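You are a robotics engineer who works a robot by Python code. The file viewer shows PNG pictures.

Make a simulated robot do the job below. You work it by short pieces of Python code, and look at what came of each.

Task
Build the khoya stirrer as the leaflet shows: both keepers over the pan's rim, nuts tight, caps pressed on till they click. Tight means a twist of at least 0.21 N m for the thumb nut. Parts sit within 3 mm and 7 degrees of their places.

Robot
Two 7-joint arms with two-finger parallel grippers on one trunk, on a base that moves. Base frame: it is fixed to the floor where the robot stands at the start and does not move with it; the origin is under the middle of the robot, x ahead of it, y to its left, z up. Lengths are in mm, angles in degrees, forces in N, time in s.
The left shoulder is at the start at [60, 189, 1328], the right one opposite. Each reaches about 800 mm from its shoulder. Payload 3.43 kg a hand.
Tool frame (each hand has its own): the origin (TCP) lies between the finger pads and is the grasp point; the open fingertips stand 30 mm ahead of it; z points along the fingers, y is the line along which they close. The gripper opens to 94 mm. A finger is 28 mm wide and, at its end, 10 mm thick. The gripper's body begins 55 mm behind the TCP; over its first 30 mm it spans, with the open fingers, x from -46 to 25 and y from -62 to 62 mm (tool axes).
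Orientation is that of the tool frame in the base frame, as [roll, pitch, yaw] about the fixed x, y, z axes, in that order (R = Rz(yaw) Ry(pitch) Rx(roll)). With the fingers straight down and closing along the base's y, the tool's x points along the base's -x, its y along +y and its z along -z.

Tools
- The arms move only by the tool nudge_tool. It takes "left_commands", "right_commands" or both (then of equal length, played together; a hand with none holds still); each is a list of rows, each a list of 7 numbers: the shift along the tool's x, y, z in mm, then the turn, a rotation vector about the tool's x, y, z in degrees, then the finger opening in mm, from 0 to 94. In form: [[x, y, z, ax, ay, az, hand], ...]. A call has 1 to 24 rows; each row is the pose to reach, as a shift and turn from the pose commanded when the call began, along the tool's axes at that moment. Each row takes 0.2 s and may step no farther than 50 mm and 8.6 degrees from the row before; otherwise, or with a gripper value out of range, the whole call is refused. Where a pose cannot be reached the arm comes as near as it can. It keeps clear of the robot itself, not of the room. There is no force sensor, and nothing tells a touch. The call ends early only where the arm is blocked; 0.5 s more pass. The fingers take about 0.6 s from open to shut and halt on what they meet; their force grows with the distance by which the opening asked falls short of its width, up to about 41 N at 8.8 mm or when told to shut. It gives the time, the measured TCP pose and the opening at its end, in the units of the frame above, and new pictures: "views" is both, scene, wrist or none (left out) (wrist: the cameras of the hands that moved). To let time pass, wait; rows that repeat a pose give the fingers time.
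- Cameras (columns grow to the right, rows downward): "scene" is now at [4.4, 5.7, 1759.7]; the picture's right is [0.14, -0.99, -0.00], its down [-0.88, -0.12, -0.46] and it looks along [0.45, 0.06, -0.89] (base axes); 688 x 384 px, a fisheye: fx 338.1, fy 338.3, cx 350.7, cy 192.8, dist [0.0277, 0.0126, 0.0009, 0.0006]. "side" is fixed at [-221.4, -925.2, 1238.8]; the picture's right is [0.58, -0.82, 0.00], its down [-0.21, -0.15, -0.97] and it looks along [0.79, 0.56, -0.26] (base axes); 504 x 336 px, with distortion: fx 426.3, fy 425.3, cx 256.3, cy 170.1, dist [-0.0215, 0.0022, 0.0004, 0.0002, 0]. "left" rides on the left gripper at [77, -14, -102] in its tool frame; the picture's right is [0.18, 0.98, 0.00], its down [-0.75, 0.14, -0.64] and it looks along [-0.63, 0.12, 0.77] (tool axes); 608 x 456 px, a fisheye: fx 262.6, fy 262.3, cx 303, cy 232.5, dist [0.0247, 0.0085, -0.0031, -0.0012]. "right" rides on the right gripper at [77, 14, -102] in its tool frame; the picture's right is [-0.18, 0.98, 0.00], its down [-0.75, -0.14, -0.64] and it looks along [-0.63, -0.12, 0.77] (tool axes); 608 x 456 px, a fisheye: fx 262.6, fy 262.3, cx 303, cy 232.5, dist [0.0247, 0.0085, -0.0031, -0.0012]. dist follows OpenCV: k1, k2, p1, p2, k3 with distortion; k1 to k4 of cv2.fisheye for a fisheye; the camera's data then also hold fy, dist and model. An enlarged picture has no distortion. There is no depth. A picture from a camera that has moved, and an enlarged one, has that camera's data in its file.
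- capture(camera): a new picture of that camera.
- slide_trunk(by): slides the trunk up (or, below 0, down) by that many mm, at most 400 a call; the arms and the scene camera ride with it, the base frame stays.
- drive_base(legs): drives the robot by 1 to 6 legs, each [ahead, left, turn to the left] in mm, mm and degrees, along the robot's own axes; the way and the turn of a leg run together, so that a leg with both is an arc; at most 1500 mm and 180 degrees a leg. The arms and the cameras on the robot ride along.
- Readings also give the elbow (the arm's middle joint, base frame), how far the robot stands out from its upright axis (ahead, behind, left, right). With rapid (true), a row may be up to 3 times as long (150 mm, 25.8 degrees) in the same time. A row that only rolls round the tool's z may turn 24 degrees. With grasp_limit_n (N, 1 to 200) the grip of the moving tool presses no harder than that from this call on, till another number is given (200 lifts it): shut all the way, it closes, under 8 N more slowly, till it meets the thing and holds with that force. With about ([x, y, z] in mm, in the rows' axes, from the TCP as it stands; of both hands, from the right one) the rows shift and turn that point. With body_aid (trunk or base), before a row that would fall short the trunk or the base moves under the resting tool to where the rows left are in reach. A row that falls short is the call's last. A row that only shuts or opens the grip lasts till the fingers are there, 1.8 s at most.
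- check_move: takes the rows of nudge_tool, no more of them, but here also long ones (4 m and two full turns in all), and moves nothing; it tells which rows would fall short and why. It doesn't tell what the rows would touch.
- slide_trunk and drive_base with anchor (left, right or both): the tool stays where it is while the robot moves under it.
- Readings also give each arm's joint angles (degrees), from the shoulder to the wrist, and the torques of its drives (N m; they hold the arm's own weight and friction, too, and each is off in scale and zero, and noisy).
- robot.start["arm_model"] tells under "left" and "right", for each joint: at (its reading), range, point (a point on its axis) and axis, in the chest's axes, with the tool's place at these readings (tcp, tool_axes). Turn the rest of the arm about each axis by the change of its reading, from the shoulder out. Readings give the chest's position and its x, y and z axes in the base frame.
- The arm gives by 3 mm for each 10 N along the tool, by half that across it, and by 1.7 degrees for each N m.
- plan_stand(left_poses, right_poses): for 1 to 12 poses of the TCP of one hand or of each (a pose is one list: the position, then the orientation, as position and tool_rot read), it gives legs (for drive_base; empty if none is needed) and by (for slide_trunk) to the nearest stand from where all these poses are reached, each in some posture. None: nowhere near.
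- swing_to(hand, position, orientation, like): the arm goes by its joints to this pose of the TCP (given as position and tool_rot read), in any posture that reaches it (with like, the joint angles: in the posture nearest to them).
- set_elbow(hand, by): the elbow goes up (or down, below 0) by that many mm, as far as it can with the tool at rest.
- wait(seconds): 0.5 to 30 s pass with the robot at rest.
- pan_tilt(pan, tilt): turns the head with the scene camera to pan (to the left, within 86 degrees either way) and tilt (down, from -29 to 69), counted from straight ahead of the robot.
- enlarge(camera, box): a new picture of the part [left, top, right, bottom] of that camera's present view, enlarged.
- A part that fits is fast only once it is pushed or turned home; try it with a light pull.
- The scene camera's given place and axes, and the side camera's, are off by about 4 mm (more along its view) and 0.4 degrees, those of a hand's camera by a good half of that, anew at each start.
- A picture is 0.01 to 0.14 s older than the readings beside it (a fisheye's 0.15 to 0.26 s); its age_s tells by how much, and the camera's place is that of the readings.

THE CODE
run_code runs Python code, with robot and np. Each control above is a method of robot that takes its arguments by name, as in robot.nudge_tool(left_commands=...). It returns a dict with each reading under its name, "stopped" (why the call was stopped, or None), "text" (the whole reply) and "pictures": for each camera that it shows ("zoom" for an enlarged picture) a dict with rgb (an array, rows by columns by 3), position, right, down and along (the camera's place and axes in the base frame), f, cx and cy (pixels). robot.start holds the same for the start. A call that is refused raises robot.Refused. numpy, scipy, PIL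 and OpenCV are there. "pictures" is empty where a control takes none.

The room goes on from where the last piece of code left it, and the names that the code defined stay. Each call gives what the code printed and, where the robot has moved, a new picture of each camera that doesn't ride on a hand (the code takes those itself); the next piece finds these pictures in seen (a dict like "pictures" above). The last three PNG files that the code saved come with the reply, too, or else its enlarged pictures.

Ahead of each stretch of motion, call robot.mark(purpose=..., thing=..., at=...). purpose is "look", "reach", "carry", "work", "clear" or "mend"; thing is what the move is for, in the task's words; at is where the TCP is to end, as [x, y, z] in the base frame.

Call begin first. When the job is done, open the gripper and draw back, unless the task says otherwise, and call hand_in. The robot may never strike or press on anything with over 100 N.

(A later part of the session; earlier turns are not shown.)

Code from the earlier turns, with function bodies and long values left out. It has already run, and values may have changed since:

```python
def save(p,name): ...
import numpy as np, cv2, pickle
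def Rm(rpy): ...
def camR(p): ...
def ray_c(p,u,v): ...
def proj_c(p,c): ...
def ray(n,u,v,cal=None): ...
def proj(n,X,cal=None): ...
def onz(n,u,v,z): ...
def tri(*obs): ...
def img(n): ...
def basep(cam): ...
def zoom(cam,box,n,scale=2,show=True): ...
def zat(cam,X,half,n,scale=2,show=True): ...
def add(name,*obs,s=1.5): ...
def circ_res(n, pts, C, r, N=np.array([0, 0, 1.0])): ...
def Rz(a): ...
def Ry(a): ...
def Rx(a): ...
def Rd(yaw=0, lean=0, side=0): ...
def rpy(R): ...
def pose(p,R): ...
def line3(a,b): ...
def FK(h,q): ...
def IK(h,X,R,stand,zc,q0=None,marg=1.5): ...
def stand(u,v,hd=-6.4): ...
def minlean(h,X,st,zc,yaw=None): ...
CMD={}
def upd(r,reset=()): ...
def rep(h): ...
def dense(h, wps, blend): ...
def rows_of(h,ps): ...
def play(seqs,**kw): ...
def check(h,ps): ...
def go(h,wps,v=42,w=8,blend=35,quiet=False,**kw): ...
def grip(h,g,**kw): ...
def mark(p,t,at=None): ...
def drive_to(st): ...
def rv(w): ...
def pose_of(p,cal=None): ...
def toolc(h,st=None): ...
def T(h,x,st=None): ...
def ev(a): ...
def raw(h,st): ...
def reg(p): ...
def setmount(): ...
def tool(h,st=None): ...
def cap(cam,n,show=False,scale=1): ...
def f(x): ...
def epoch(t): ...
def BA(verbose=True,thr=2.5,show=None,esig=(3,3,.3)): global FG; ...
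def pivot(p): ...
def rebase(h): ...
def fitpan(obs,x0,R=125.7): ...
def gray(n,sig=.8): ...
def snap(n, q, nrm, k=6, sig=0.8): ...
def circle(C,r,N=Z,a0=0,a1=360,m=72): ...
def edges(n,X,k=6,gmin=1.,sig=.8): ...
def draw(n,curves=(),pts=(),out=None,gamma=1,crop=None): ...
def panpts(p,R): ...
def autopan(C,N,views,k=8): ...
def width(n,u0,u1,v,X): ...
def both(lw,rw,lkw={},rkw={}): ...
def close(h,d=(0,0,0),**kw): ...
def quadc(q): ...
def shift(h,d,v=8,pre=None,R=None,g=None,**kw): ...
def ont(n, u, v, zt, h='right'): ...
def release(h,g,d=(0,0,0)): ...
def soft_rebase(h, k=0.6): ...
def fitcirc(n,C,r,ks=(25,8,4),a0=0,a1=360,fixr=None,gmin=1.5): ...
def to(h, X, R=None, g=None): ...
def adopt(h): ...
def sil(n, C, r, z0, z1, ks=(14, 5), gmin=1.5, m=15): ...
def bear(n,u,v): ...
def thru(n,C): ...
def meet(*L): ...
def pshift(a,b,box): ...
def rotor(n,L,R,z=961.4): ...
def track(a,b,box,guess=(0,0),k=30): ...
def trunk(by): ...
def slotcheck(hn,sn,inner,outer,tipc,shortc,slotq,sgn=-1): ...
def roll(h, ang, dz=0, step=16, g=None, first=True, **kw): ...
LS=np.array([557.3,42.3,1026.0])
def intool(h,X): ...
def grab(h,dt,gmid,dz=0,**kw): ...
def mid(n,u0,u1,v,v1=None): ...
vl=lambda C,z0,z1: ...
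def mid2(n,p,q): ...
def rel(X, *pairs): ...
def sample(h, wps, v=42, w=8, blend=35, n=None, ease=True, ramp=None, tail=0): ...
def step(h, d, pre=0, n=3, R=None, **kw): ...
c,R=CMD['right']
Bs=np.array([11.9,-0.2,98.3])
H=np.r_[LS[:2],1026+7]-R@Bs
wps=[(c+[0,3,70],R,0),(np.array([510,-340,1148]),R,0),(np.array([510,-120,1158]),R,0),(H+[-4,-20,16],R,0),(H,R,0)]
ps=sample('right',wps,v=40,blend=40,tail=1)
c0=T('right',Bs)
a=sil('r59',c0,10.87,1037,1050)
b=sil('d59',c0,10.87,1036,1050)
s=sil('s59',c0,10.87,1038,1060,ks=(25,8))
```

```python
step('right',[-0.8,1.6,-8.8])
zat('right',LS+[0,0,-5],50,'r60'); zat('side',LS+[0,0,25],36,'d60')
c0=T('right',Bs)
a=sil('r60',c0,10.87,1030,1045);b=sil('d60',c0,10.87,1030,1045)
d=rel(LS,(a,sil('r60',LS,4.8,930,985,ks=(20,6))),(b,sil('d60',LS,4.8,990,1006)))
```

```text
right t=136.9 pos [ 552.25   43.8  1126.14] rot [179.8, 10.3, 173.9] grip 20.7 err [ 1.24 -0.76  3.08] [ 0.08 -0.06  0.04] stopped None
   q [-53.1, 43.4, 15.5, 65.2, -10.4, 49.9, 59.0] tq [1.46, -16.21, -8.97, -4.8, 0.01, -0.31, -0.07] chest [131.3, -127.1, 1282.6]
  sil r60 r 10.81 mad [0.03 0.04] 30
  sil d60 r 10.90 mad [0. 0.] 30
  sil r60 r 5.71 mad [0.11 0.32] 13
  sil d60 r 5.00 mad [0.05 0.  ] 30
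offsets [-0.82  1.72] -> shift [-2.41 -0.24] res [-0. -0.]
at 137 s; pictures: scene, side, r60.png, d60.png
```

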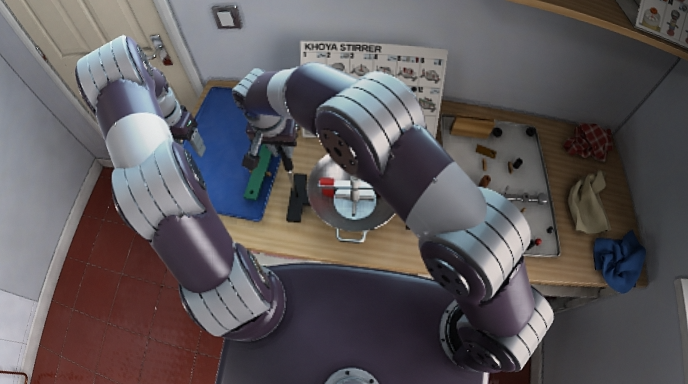

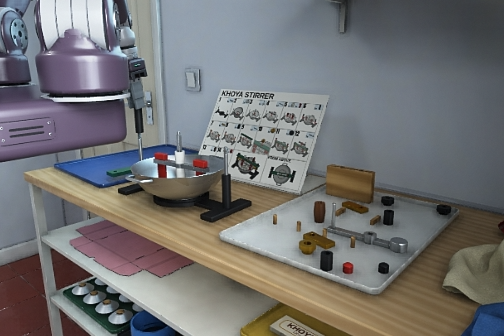

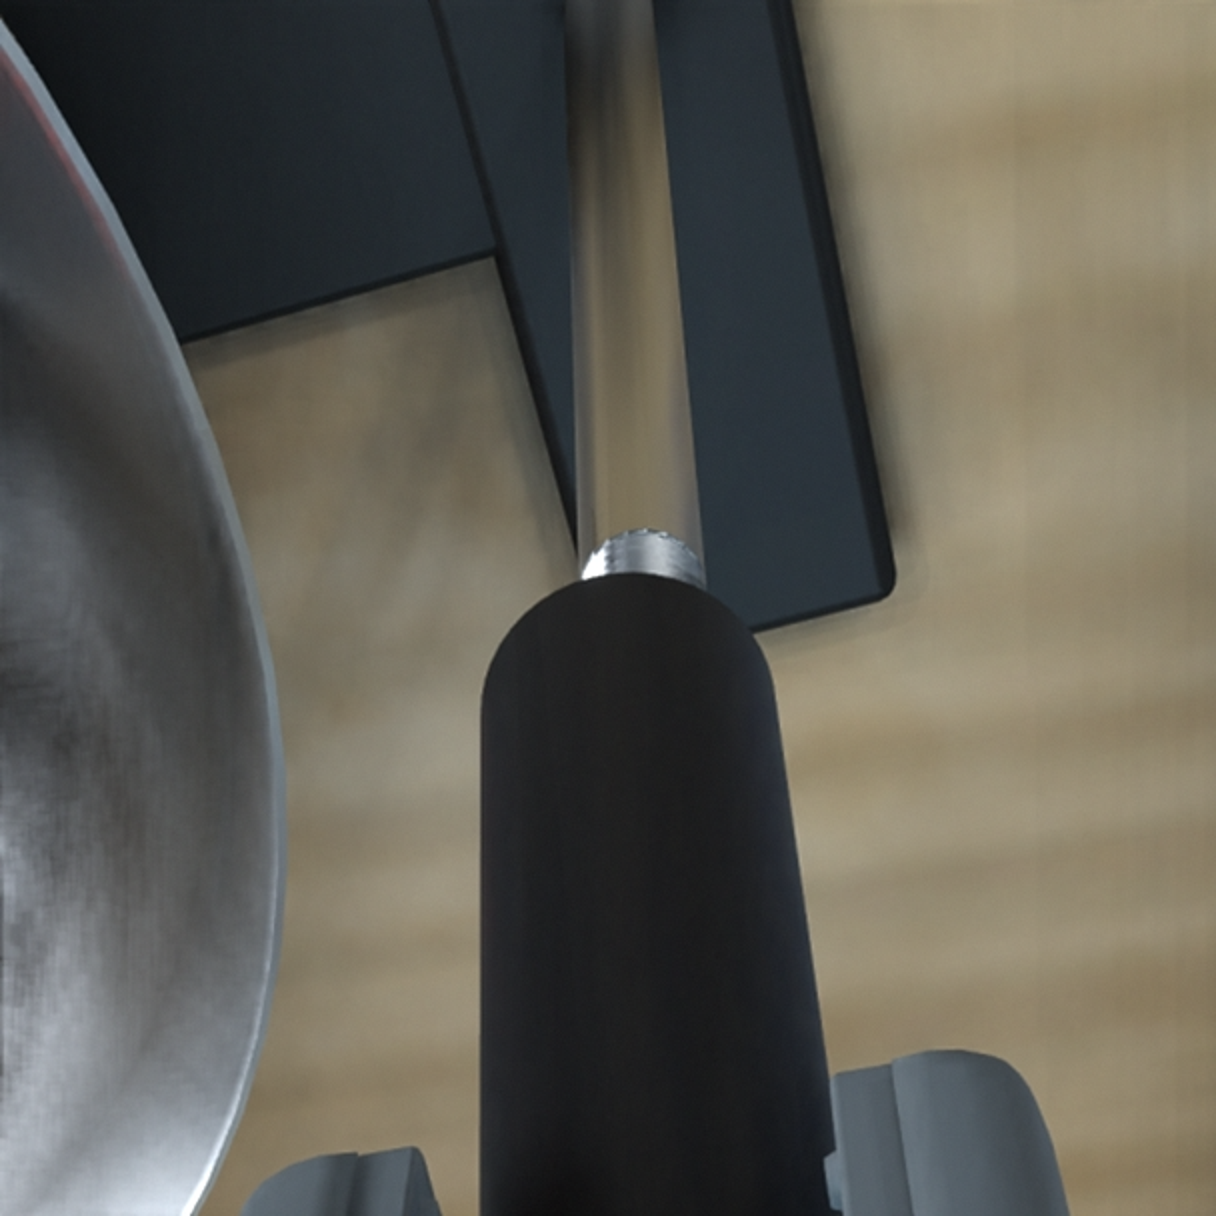

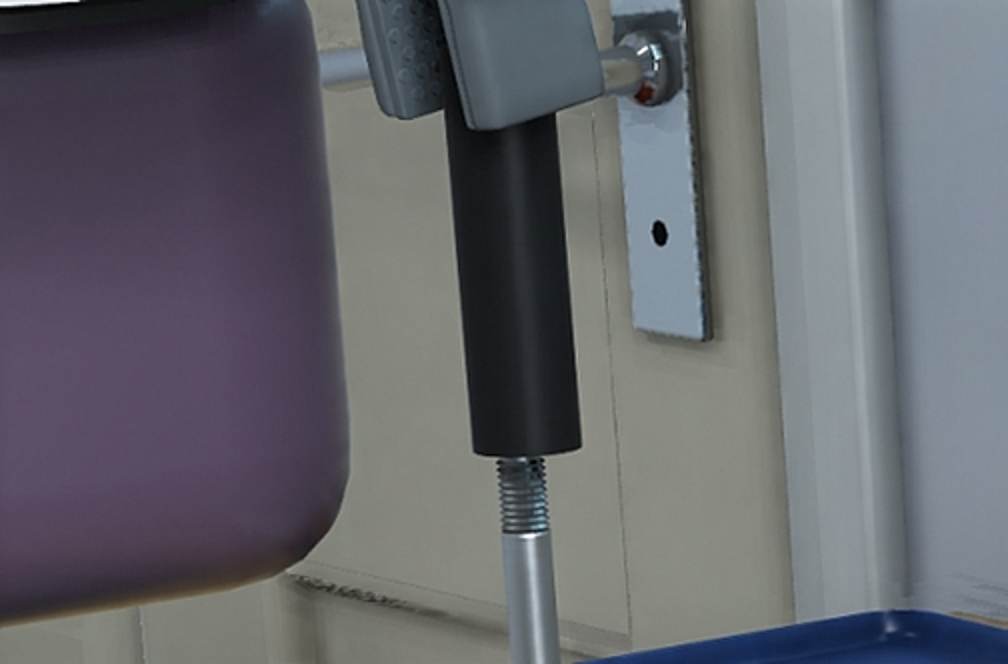

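```python
d=rel(LS,(a,mid2('r60',(580,570),(706,575))),(b,sil('d60',LS,4.8,990,1006)))
step('right',[d[0]*.85,d[1]*.85,-3.5],pre=0.6)
zat('right',LS+[0,0,-5],50,'r61'); zat('side',LS+[0,0,25],36,'d61')
c0=T('right',Bs)
a=sil('r61',c0,10.87,1028,1042);b=sil('d61',c0,10.87,1028,1042)
d=rel(LS,(b,sil('d61',LS,4.8,990,1006)))
```

```text
sil d60 r 5.00 mad [0.05 0.  ] 30
offsets [1.68 1.72] -> shift [-0.68  1.9 ] res [0. 0.]
right t=138.0 pos [ 552.42   46.02 1122.67] rot [179.8, 10.2, 173.9] grip 20.7 err [ 1.99 -0.16  3.1 ] [ 0.04 -0.06 -0.04] stopped None
   q [-53.3, 43.9, 15.6, 64.9, -10.5, 49.6, 59.2] tq [1.25, -17.64, -9.64, -5.21, -0.12, -0.29, -0.06] chest [131.7, -126.9, 1282.6]
  sil r61 r 10.81 mad [0.02 0.04] 30
  sil d61 r 10.92 mad [0. 0.] 30
  sil d61 r 5.00 mad [0.05 0.  ] 30
offsets [0.25] -> shift [-0.19  0.16] res [0.]
at 138 s; pictures: scene, side, r61.png, d61.png
```

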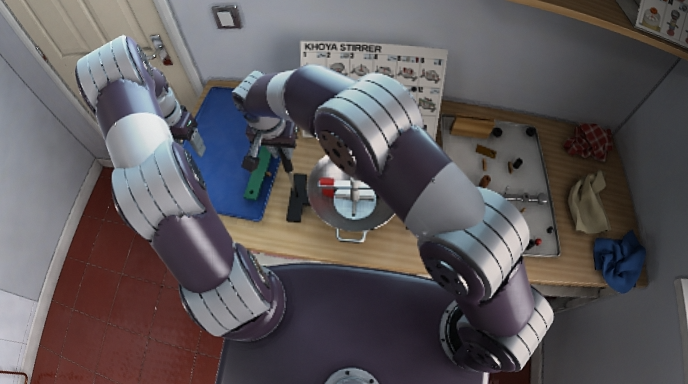

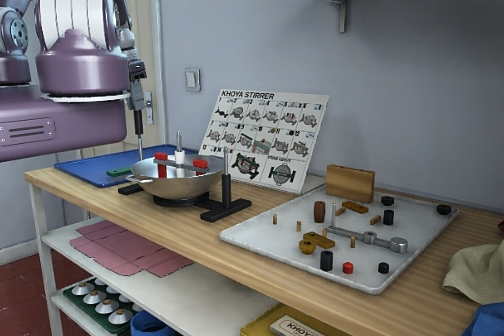

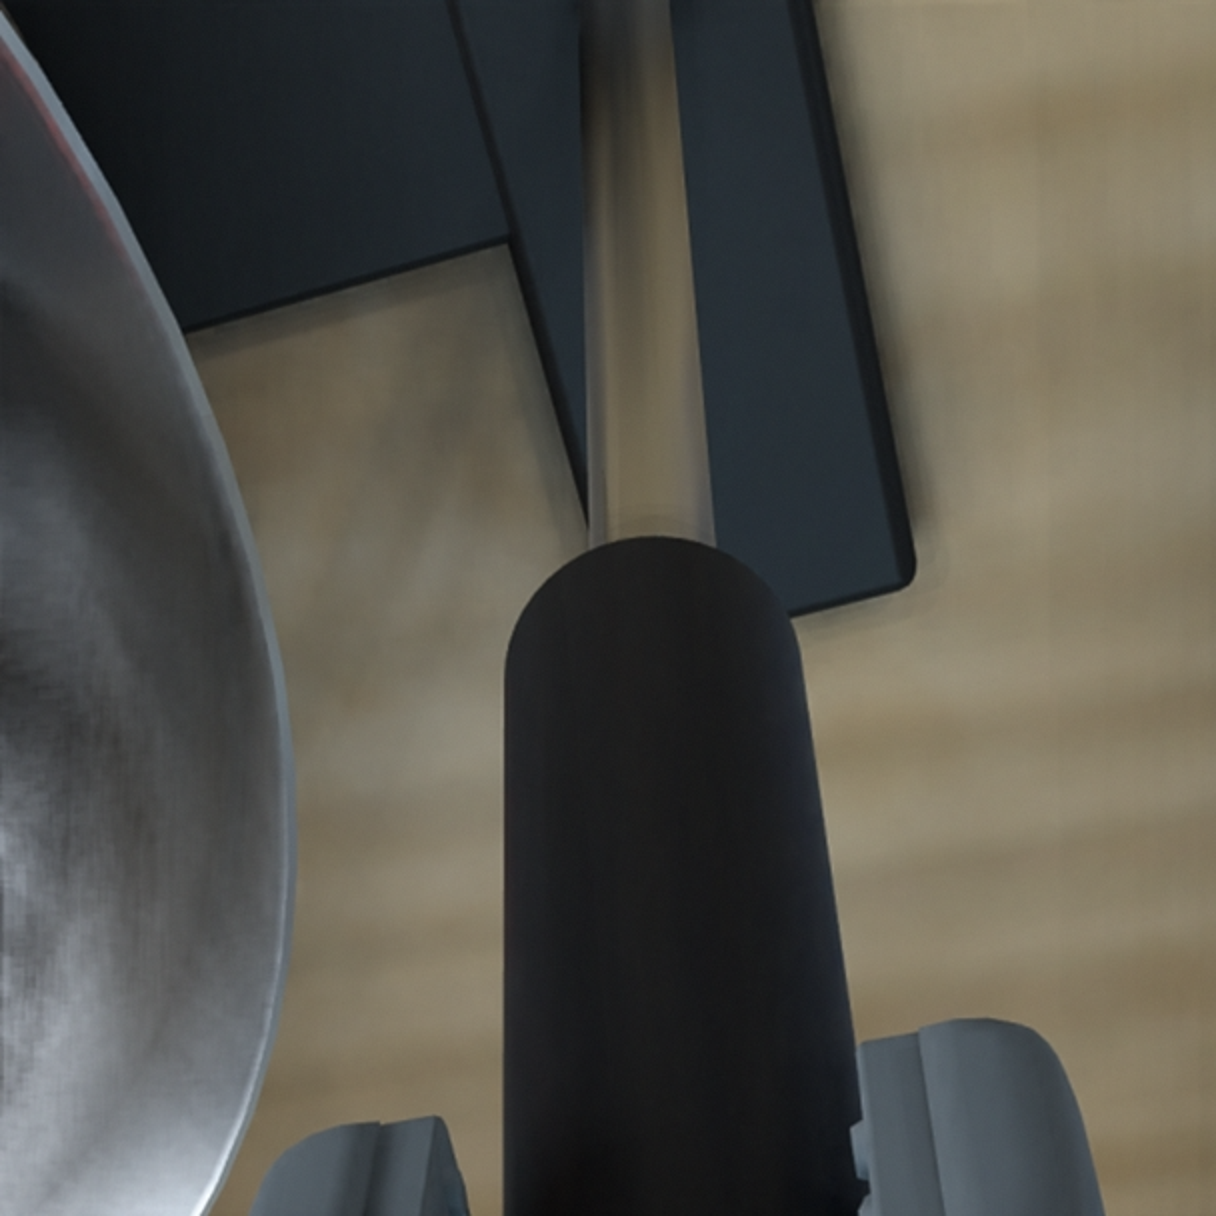

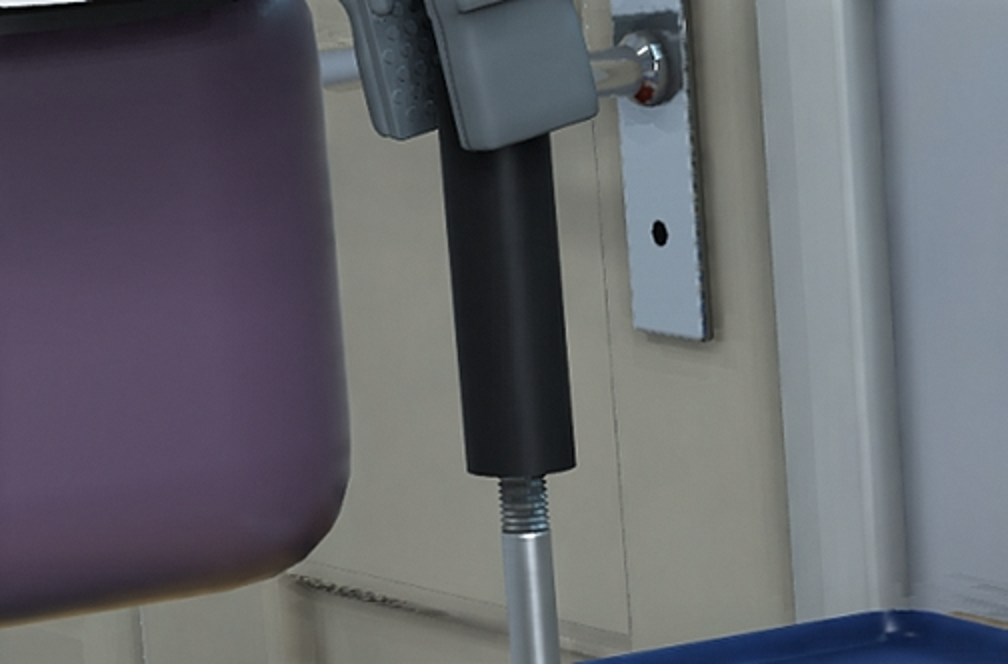

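```python
c,R=CMD['right']
ps=sample('right',[(c+[-0.1,0.1,-144.5],R,0)],v=16,blend=2,tail=1); print(len(ps))
play({'right':ps}); rep('right')
zat('right',LS+[0,0,-110],70,'r62'); zat('side',[520,-555,874],32,'d62'); zat('scene',[600,-560,874],60,'s62')
```

```text
14
right t=141.0 pos [552.31  46.12 977.78] rot [179.9, 10.2, 173.9] grip 20.7 err [ 1.98 -0.16  2.72] [-0.02 -0.06 -0.04] stopped None
   q [-53.3, 60.3, 19.8, 57.5, -13.4, 36.9, 63.3] tq [0.5, -19.43, -9.97, -5.38, -0.07, -0.9, 0.01] chest [131.4, -127.4, 1282.6]
at 141 s; pictures: scene, side, r62.png, d62.png, s62.png
```

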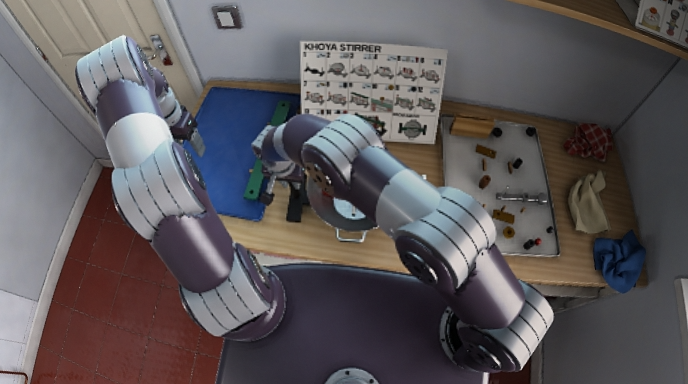

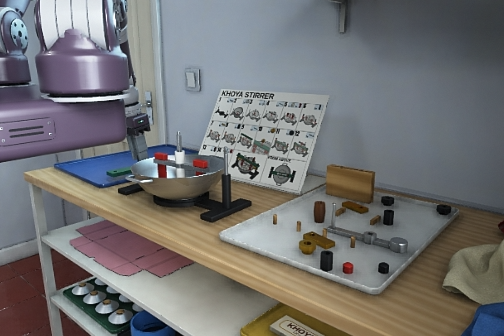

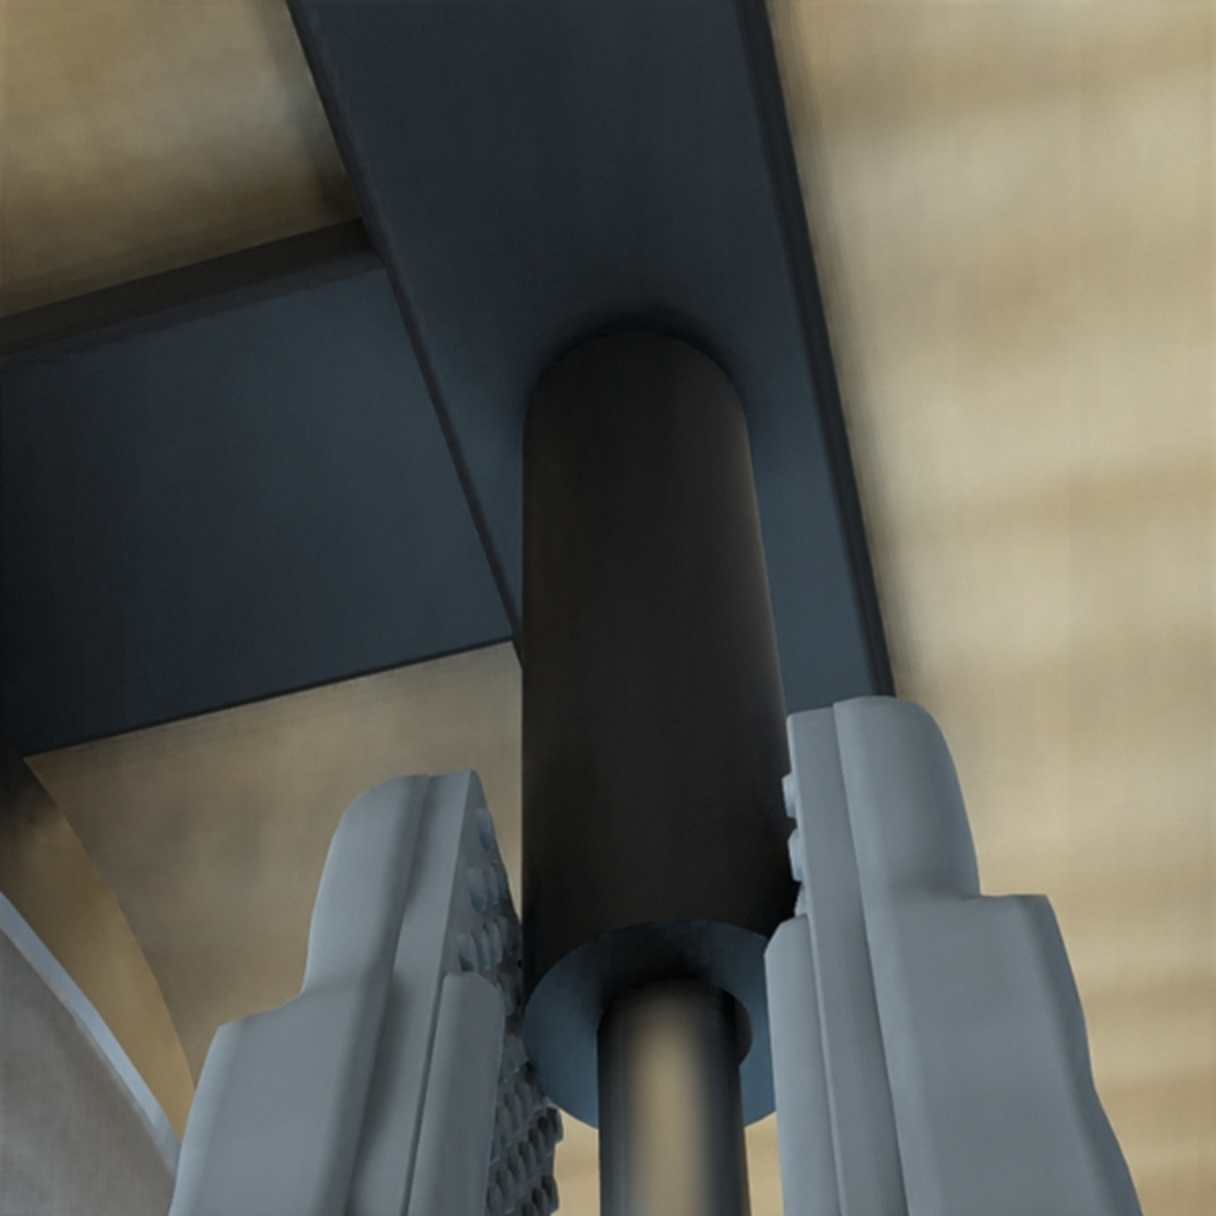

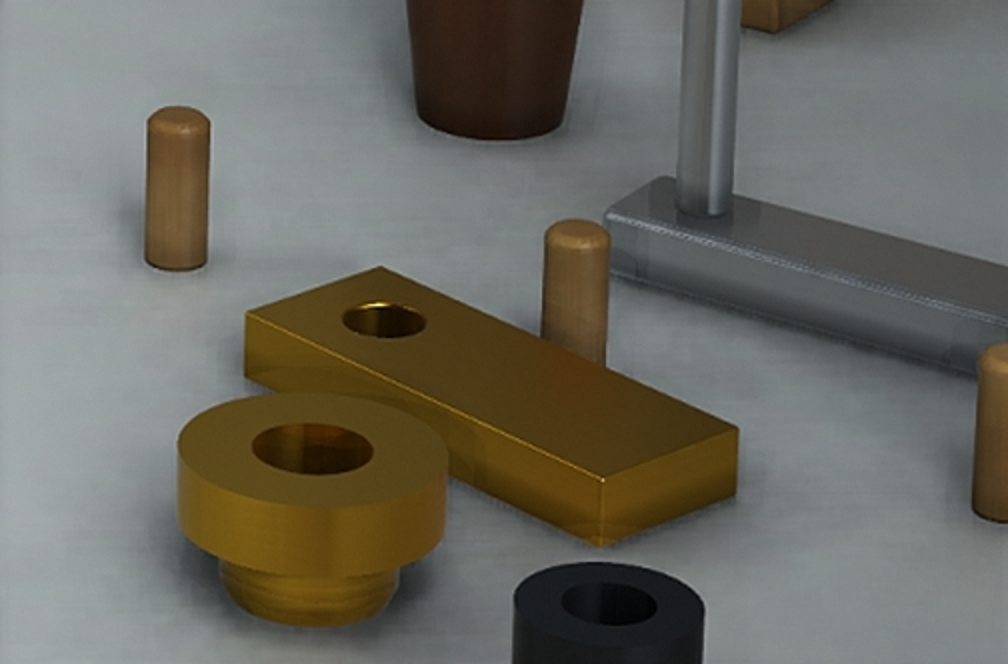

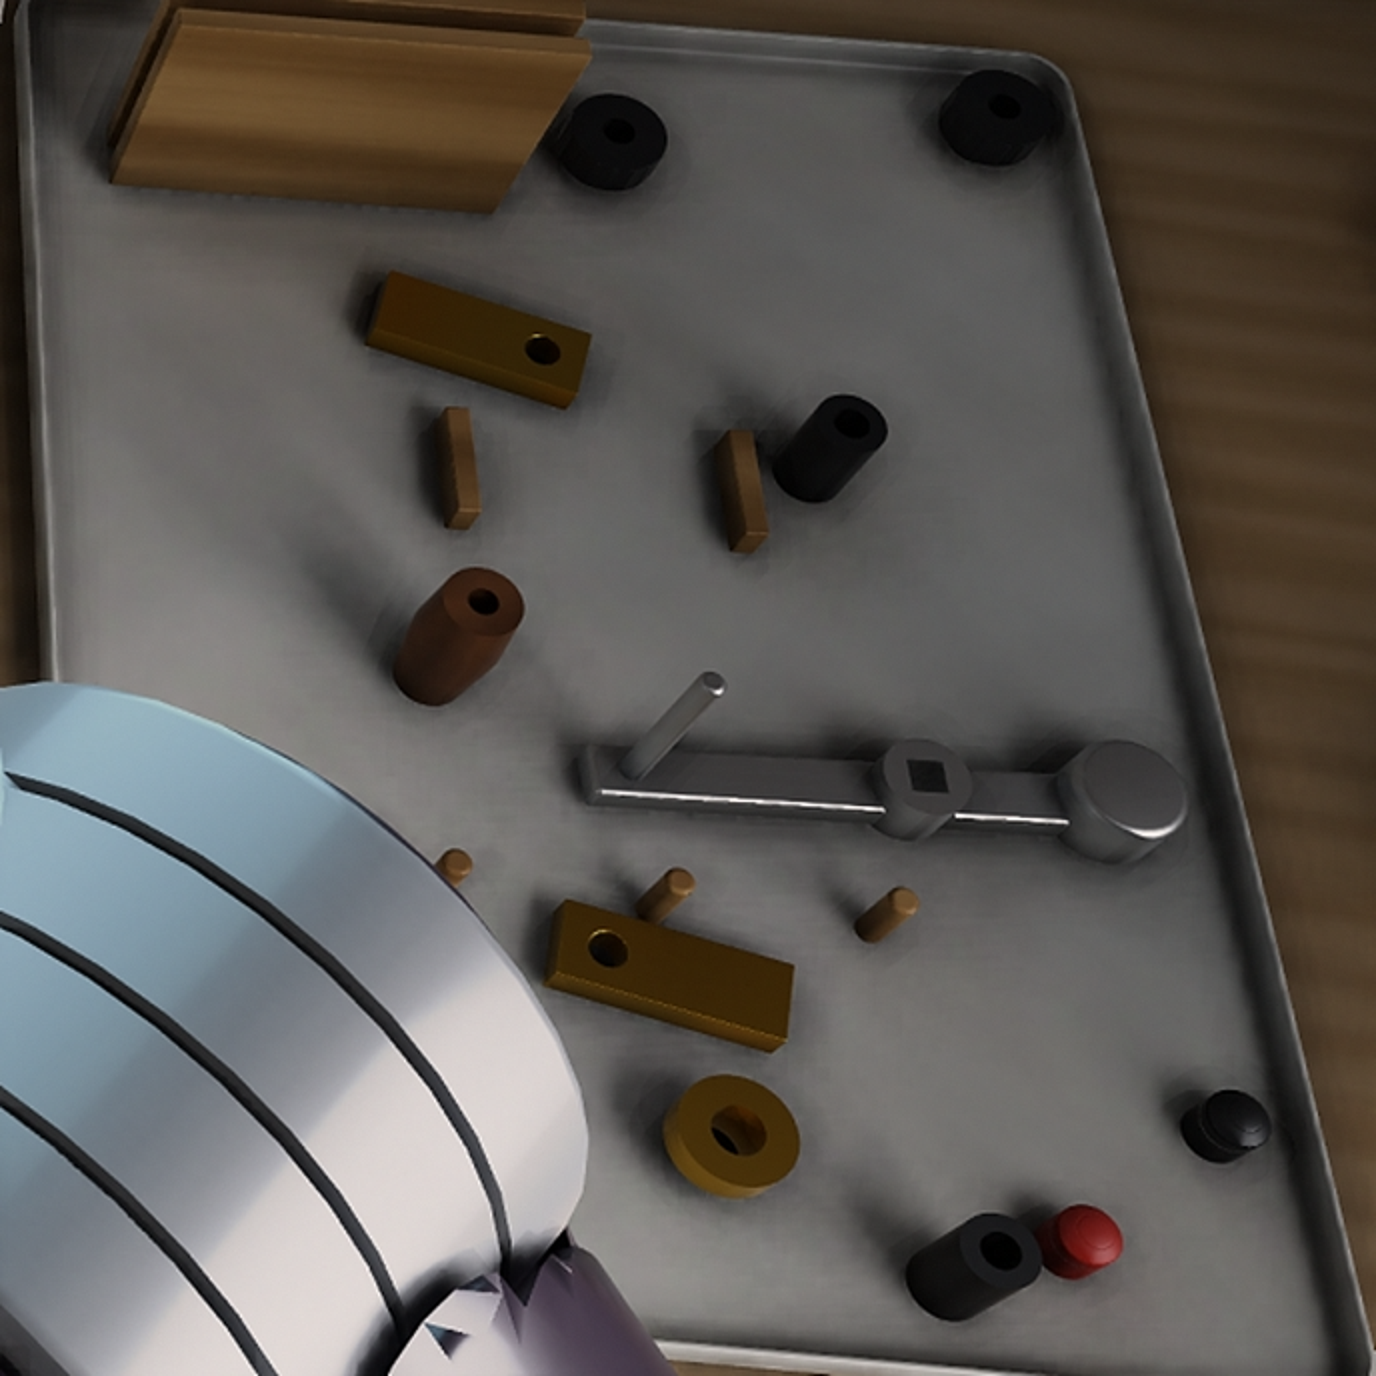

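```python
K=[tri(('s62',*a),('d62',*b)) for a,b in [((565,898),(380,266)),((795,965),(739,428)),((787,1038),(603,479)),((555,971),(246,313))]]
for k in K: print(k)
K1=np.array([k[0] for k in K]); h1=tri(('s62',608,948),('d62',384,319))[0]; print('hole',h1)
ax=(K1[1]+K1[2]-K1[0]-K1[3])/2; print('len',np.linalg.norm(ax),'az',np.degrees(np.arctan2(ax[1],ax[0])),'w',np.linalg.norm(K1[0]-K1[3]),np.linalg.norm(K1[1]-K1[2]))
u=ax/np.linalg.norm(ax); print([(k-h1)@u for k in K1])
K2=np.array([onz('s62',*p,873.8) for p in [(391,271),(592,334),(580,392),(377,328)]]); h2=onz('s62',543,349,873.8); print(K2,h2)
ax2=(K2[0]+K2[3]-K2[1]-K2[2])/2; print('len',np.linalg.norm(ax2),'az',np.degrees(np.arctan2(ax2[1],ax2[0])))
print('peg',tri(('s62',680,882),('d62',577,228)),tri(('s62',456,862),('d62',178,114)))
print('rail',[onz('s62',*p,876) for p in [(445,407),(468,407),(481,510),(457,510)]],[onz('s62',*p,876) for p in [(729,430),(752,431),(768,532),(743,532)]])
print('thick',tri(('s62',775,1052),('d62',600,547)))
print('red',onz('s62',1088,1238,884),'black',onz('s62',1238,1120,884))
```

```text
(array([ 531.53, -529.13,  873.04]), array([0.04, 0.04]))
(array([ 511.43, -592.9 ,  873.12]), array([0.02, 0.02]))
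(array([ 487.89, -585.29,  873.11]), array([0.3, 0.3]))
(array([ 507.56, -521.7 ,  872.97]), array([0.19, 0.19]))
hole [ 515.28 -538.59  873.45]
len 66.7089415825754 az -107.33898762460451 w 25.09691194236715 24.734031655875697
[np.float64(-13.866871547688412), np.float64(52.98911370920815), np.float64(52.742545159071526), np.float64(-13.819352749182658)]
[[ 759.17 -512.92  873.8 ]
 [ 735.58 -574.87  873.8 ]
 [ 712.58 -566.7   873.8 ]
 [ 736.05 -504.72  873.8 ]] [ 729.17 -557.72  873.8 ]
len 66.2852716628702 az 69.20676002930115
peg (array([ 532.08, -558.26,  885.37]), array([0.37, 0.37])) (array([ 536.85, -493.32,  885.37]), array([0.34, 0.34]))
rail [array([ 704.06, -520.86,  876.  ]), array([ 704.26, -528.29,  876.  ]), array([ 665.2 , -525.82,  876.  ]), array([ 664.99, -518.2 ,  876.  ])] [array([ 697.66, -610.75,  876.  ]), array([ 697.48, -618.07,  876.  ]), array([ 659.45, -615.12,  876.  ]), array([ 659.24, -607.21,  876.  ])]
thick (array([ 487.08, -585.73,  864.07]), array([0.4, 0.4]))
red [ 425.52 -650.54  884.  ] black [ 461.77 -702.3   884.  ]
at 141 s; pictures: none, as the robot has not moved
```

```python
step('right',[0,0,-1.0],n=2)
c,R=CMD['right']
mark('clear','long sleeve',c+[0,0,95])
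release('right',35)
Rk=Rd(-17.3,8); KC1=K1.mean(0)
Hk=np.r_[KC1[:2],880]-30*Rk[:,2]
wps=[(c+[0,0,112],R,38),(np.array([505,-110,1100]),Rd(-9,9),55),(np.array([500,-330,1075]),Rd(-14,8),75),(Hk+[0,15,70],Rk,84),(Hk,Rk,84)]
ps=sample('right',wps,v=44,w=8,blend=35,tail=1); print(len(ps),check('right',ps)['text'])
for p in ps: print(np.round(p[0]+30*p[1][:,2]),end=' ')
```

```text
right t=141.5 pos [552.31  46.13 977.68] rot [179.9, 10.2, 173.9] grip 20.7 err [ 1.99 -0.15  3.62] [-0.02 -0.06 -0.04] stopped None
   q [-53.3, 60.3, 19.8, 57.5, -13.4, 36.8, 63.3] tq [0.71, -19.31, -10.06, -5.36, -0.04, -0.87, -0.06] chest [131.5, -127.3, 1282.6]
23 every row is in reach
[556.  46. 955.] [556.  46. 983.] [ 556.   46. 1026.] [ 549.   22. 1058.] [ 537.  -19. 1062.] [ 524.  -60. 1066.] [ 514. -102. 1069.] [ 509. -144. 1067.] [ 508. -187. 1062.] [ 507. -230. 1057.] [ 506. -273. 1052.] [ 505. -315. 1046.] [ 505. -356. 1034.] [ 506. -395. 1016.] [ 507. -435.  999.] [ 508. -474.  981.] [ 509. -513.  963.] [ 510. -543.  934.] [ 510. -552.  905.] [ 510. -555.  888.] [ 510. -557.  882.] [ 510. -557.  880.] [ 510. -557.  880.]
at 142 s; pictures: scene, side
```

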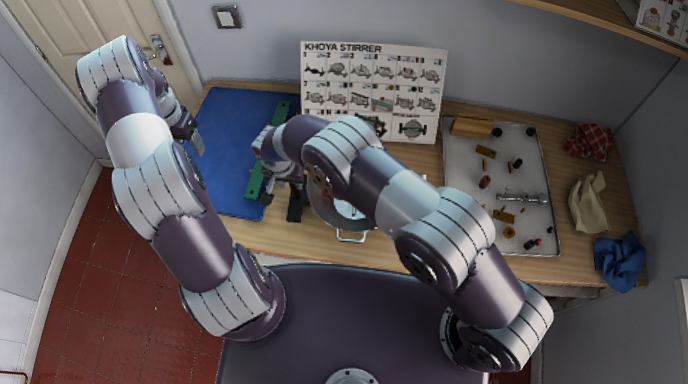

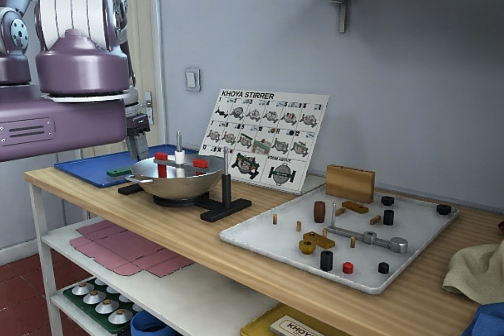

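```python
mark('reach','keeper',Hk)
play({'right':ps}); rep('right')
zat('scene',LS+[0,0,-70],36,'s63'); zat('right',KC1,100,'r63'); zat('side',KC1+[0,0,10],40,'d63')
```

```text
right t=147.7 pos [ 505.54 -555.15  910.24] rot [179.5, 8.1, 162.6] grip 83.8 err [-0.08  0.86  0.54] [ 0.32 -0.31  0.08] stopped None
   q [29.6, 46.7, 41.5, 75.8, 20.3, 8.9, -38.6] tq [1.0, -15.67, -7.38, -2.49, -0.03, -0.31, 0.03] chest [130.2, -129.0, 1283.7]
at 148 s; pictures: scene, side, s63.png, r63.png, d63.png
```

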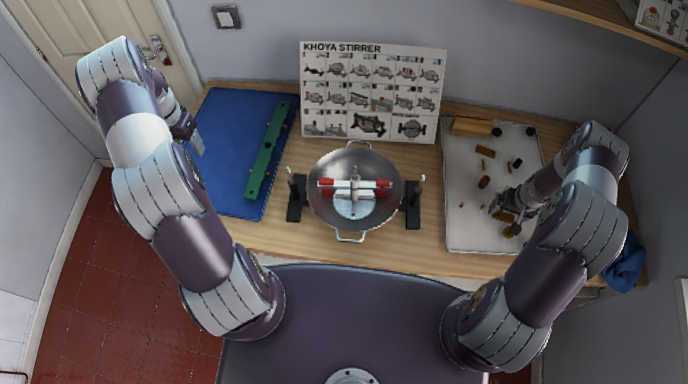

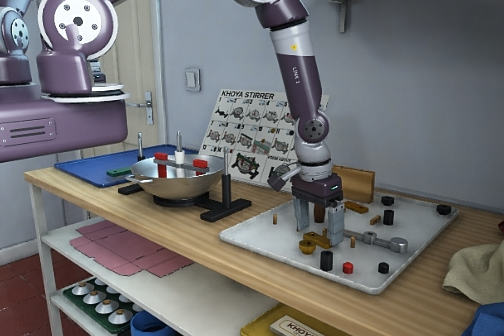

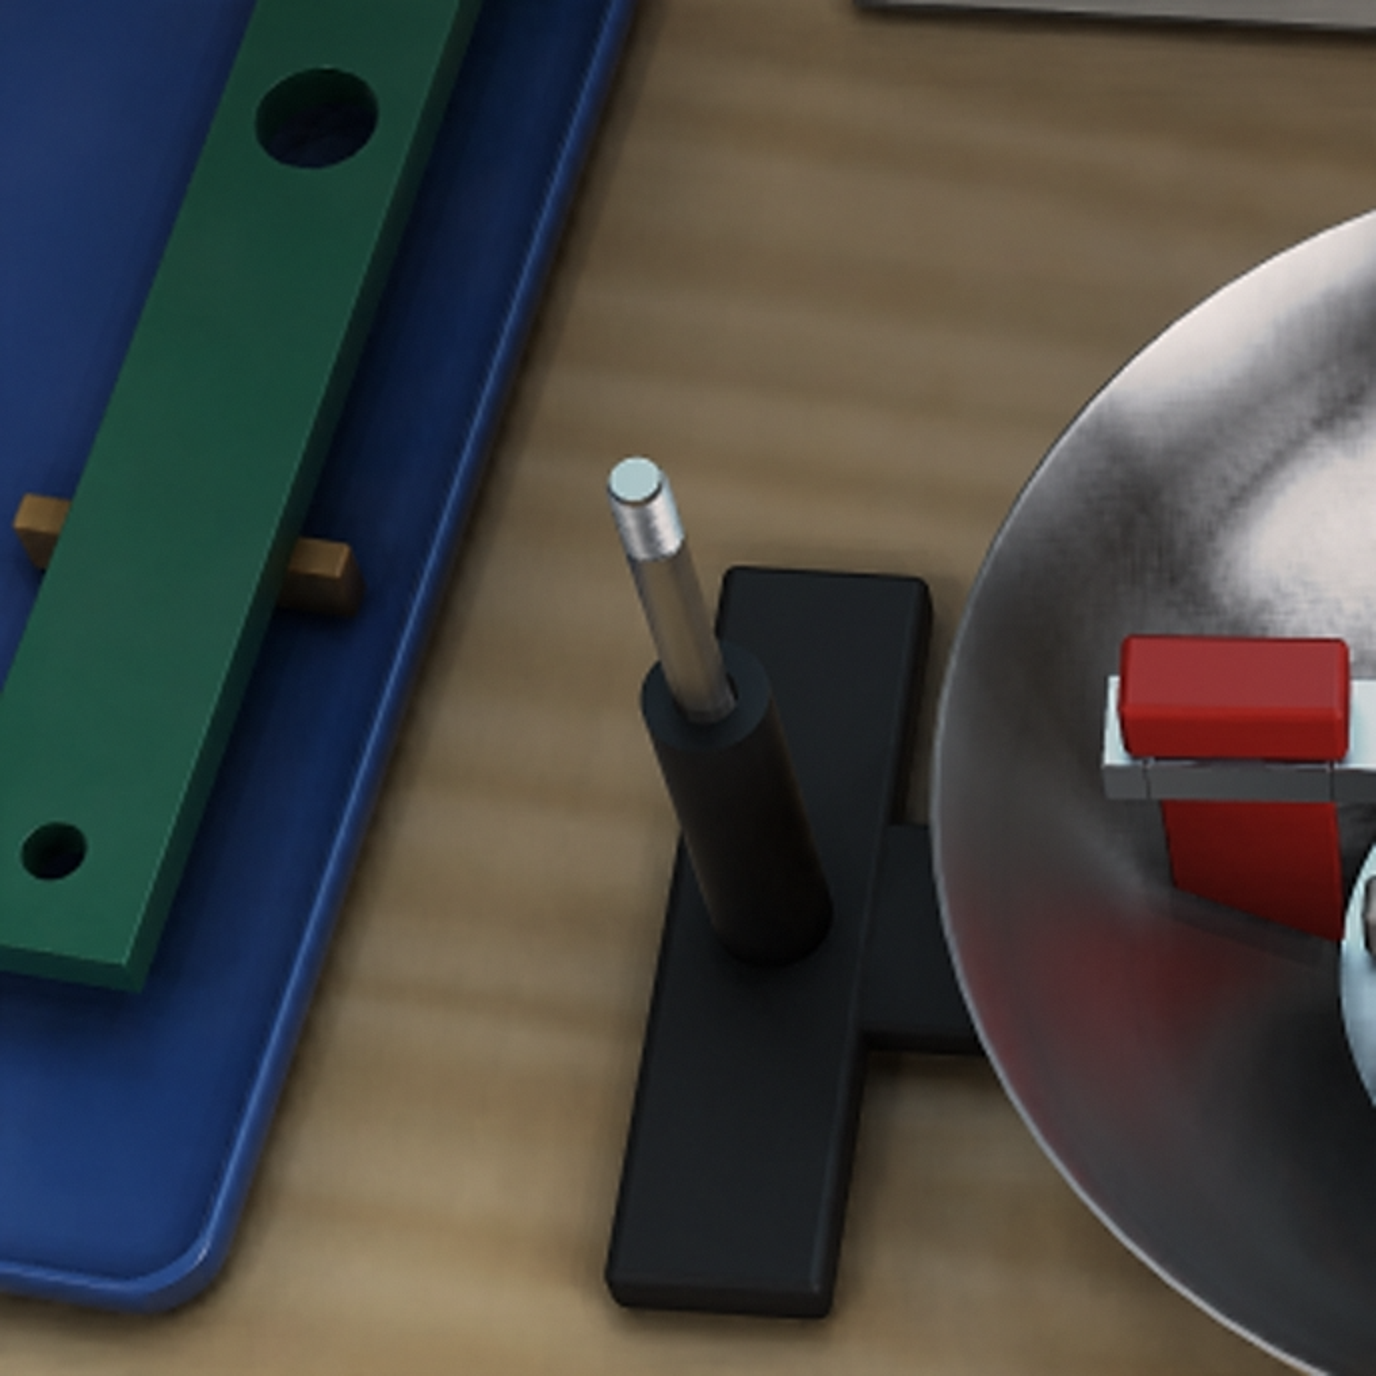

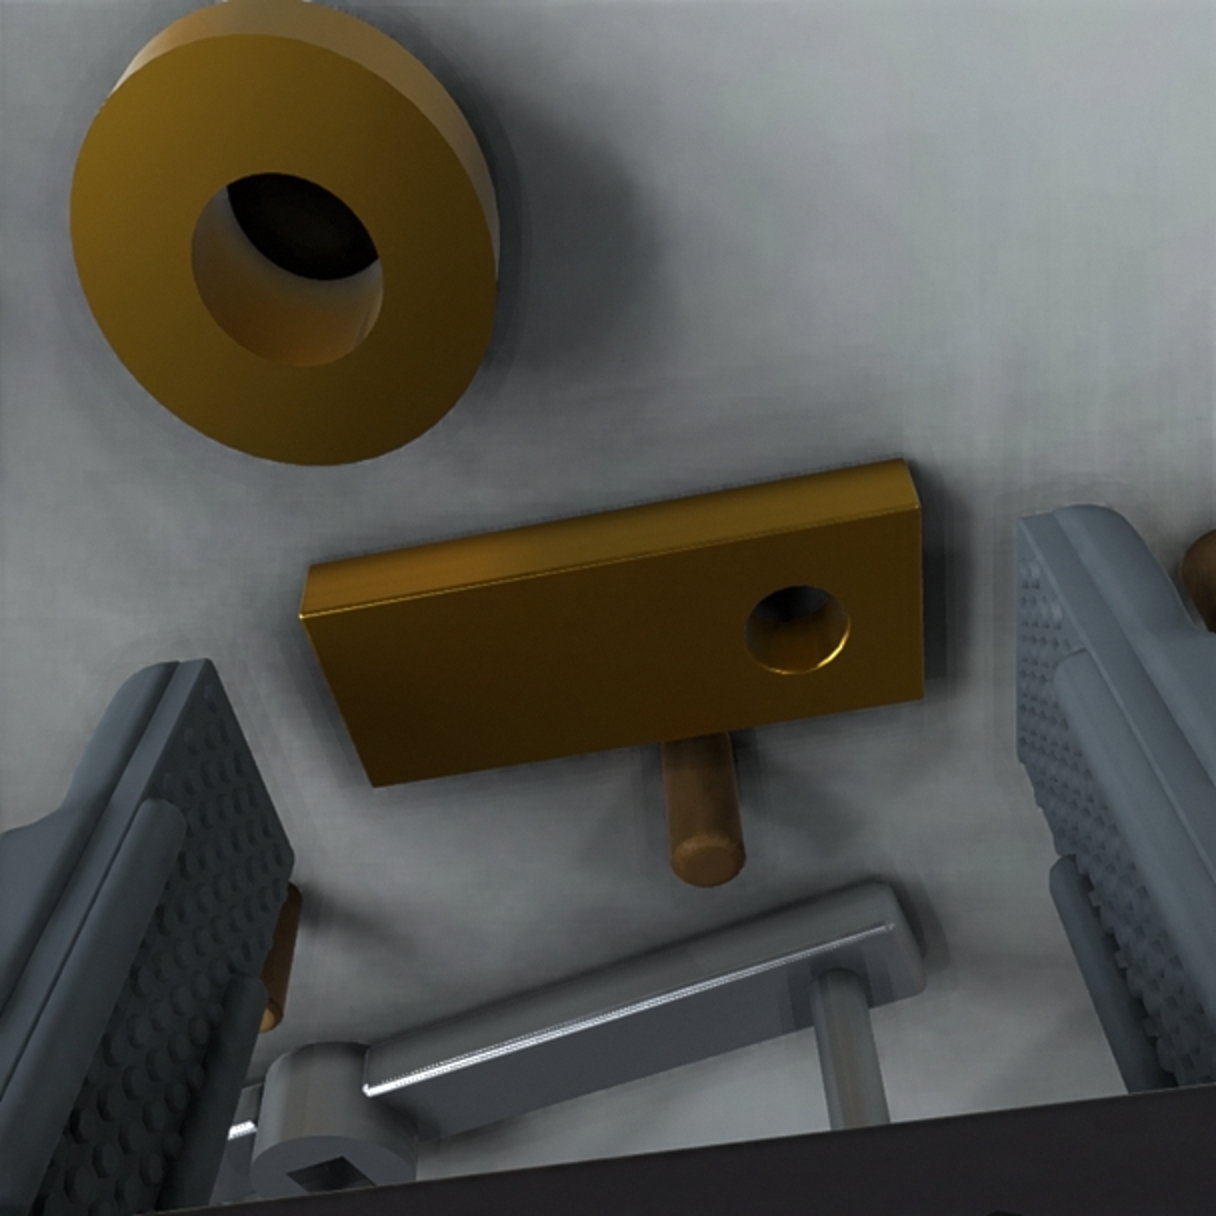

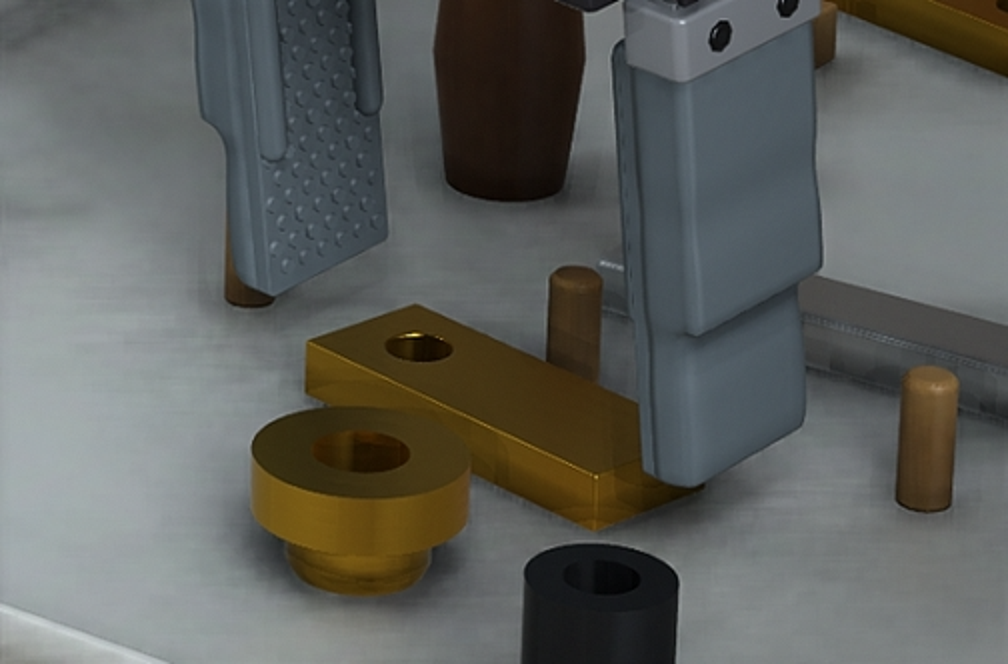

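```python
kp=[((923,698),(415,304)),((374,787),None),((301,616),(597,475)),((921,506),(306,342))]
for a,b in kp:
    if b: print(tri(('r63',*a),('d63',*b)))
Q=np.array([onz('r63',*a,873.2) for a,b in kp]); print(Q,Q.mean(0),np.linalg.norm(Q[0]-Q[1]),np.linalg.norm(Q[2]-Q[3]))
tipc=T('right',[0,0,30]); print('tip centre',tipc)
print([intool('right',q) for q in Q])
for a,b in [((1017,518),(271,295)),((1018,762),(387,240)),((209,659),(643,470))]:
    X,e=tri(('r63',*a),('d63',*b)); print('finger corner',X,e,intool('right',X))
print('bush',fitcirc('r63',onz('r63',285,255,884),16,ks=(30,10,4),a0=-120,a1=100),fitcirc('r63',onz('r63',287,268,884),7.3,ks=(14,6)))
print('hole',fitcirc('r63',onz('r63',798,629,873.2),5.5,ks=(8,4)))
```

```text
(array([ 532.82, -528.1 ,  872.1 ]), array([0.36, 0.36]))
(array([ 487.97, -584.66,  872.64]), array([0.54, 0.54]))
(array([ 508.54, -520.37,  871.93]), array([0.49, 0.49]))
[[ 531.5  -527.77  873.2 ]
 [ 511.5  -591.51  873.2 ]
 [ 487.22 -583.89  873.2 ]
 [ 507.28 -519.98  873.2 ]] [ 509.38 -555.79  873.2 ] 66.80538725117665 66.98103141467654
tip centre [ 509.69 -556.22  880.55]
[array([-11.21,  33.58,  39.28]), array([-11.04, -33.22,  38.79]), array([ 14.15, -33.13,  35.16]), array([13.98, 33.85, 35.65])]
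finger corner [ 510.85 -512.1   877.6 ] [0.53 0.53] [12.29 42.47 31.51]
finger corner [ 539.01 -519.98  880.45] [0.66 0.66] [-17.05  43.29  32.87]
finger corner [ 485.12 -594.05  877.24] [0.33 0.33] [ 12.57 -43.42  31.24]
bush (array([ 454.73, -558.58,  884.  ]), np.float64(16.897722325851305), 72, np.float64(0.037378332454838736)) (array([ 454.75, -558.59,  884.  ]), np.float64(7.64918318131535), 72, np.float64(0.23072483383987652))
hole (array([ 515.12, -537.25,  873.2 ]), np.float64(5.626932543147163), 66, np.float64(0.28989433435811535))
at 148 s; pictures: none, as the robot has not moved
```

```python
c,R=CMD['right']; c2=c+[0.3,0.2,-13.2]
mark('reach','keeper',c2)
play({'right':[(c+(c2-c)*.6,R,81),(c+(c2-c)*.97,R,78),(c2,R,75),(c2,R,0)]}); rep('right')
zat('right',KC1,100,'r64'); zat('side',KC1+[0,0,10],40,'d64')
```

```text
right t=149.7 pos [ 506.93 -554.91  895.33] rot [179.7, 7.8, 162.7] grip 66.0 err [ 1.01  0.9  -1.18] [0.32 0.11 0.17] stopped None
   q [29.3, 49.4, 41.0, 74.4, 19.6, 8.3, -37.7] tq [1.16, -15.98, -7.32, -2.91, 0.05, -0.28, -0.1] chest [130.3, -129.1, 1283.7]
at 150 s; pictures: scene, side, r64.png, d64.png
```

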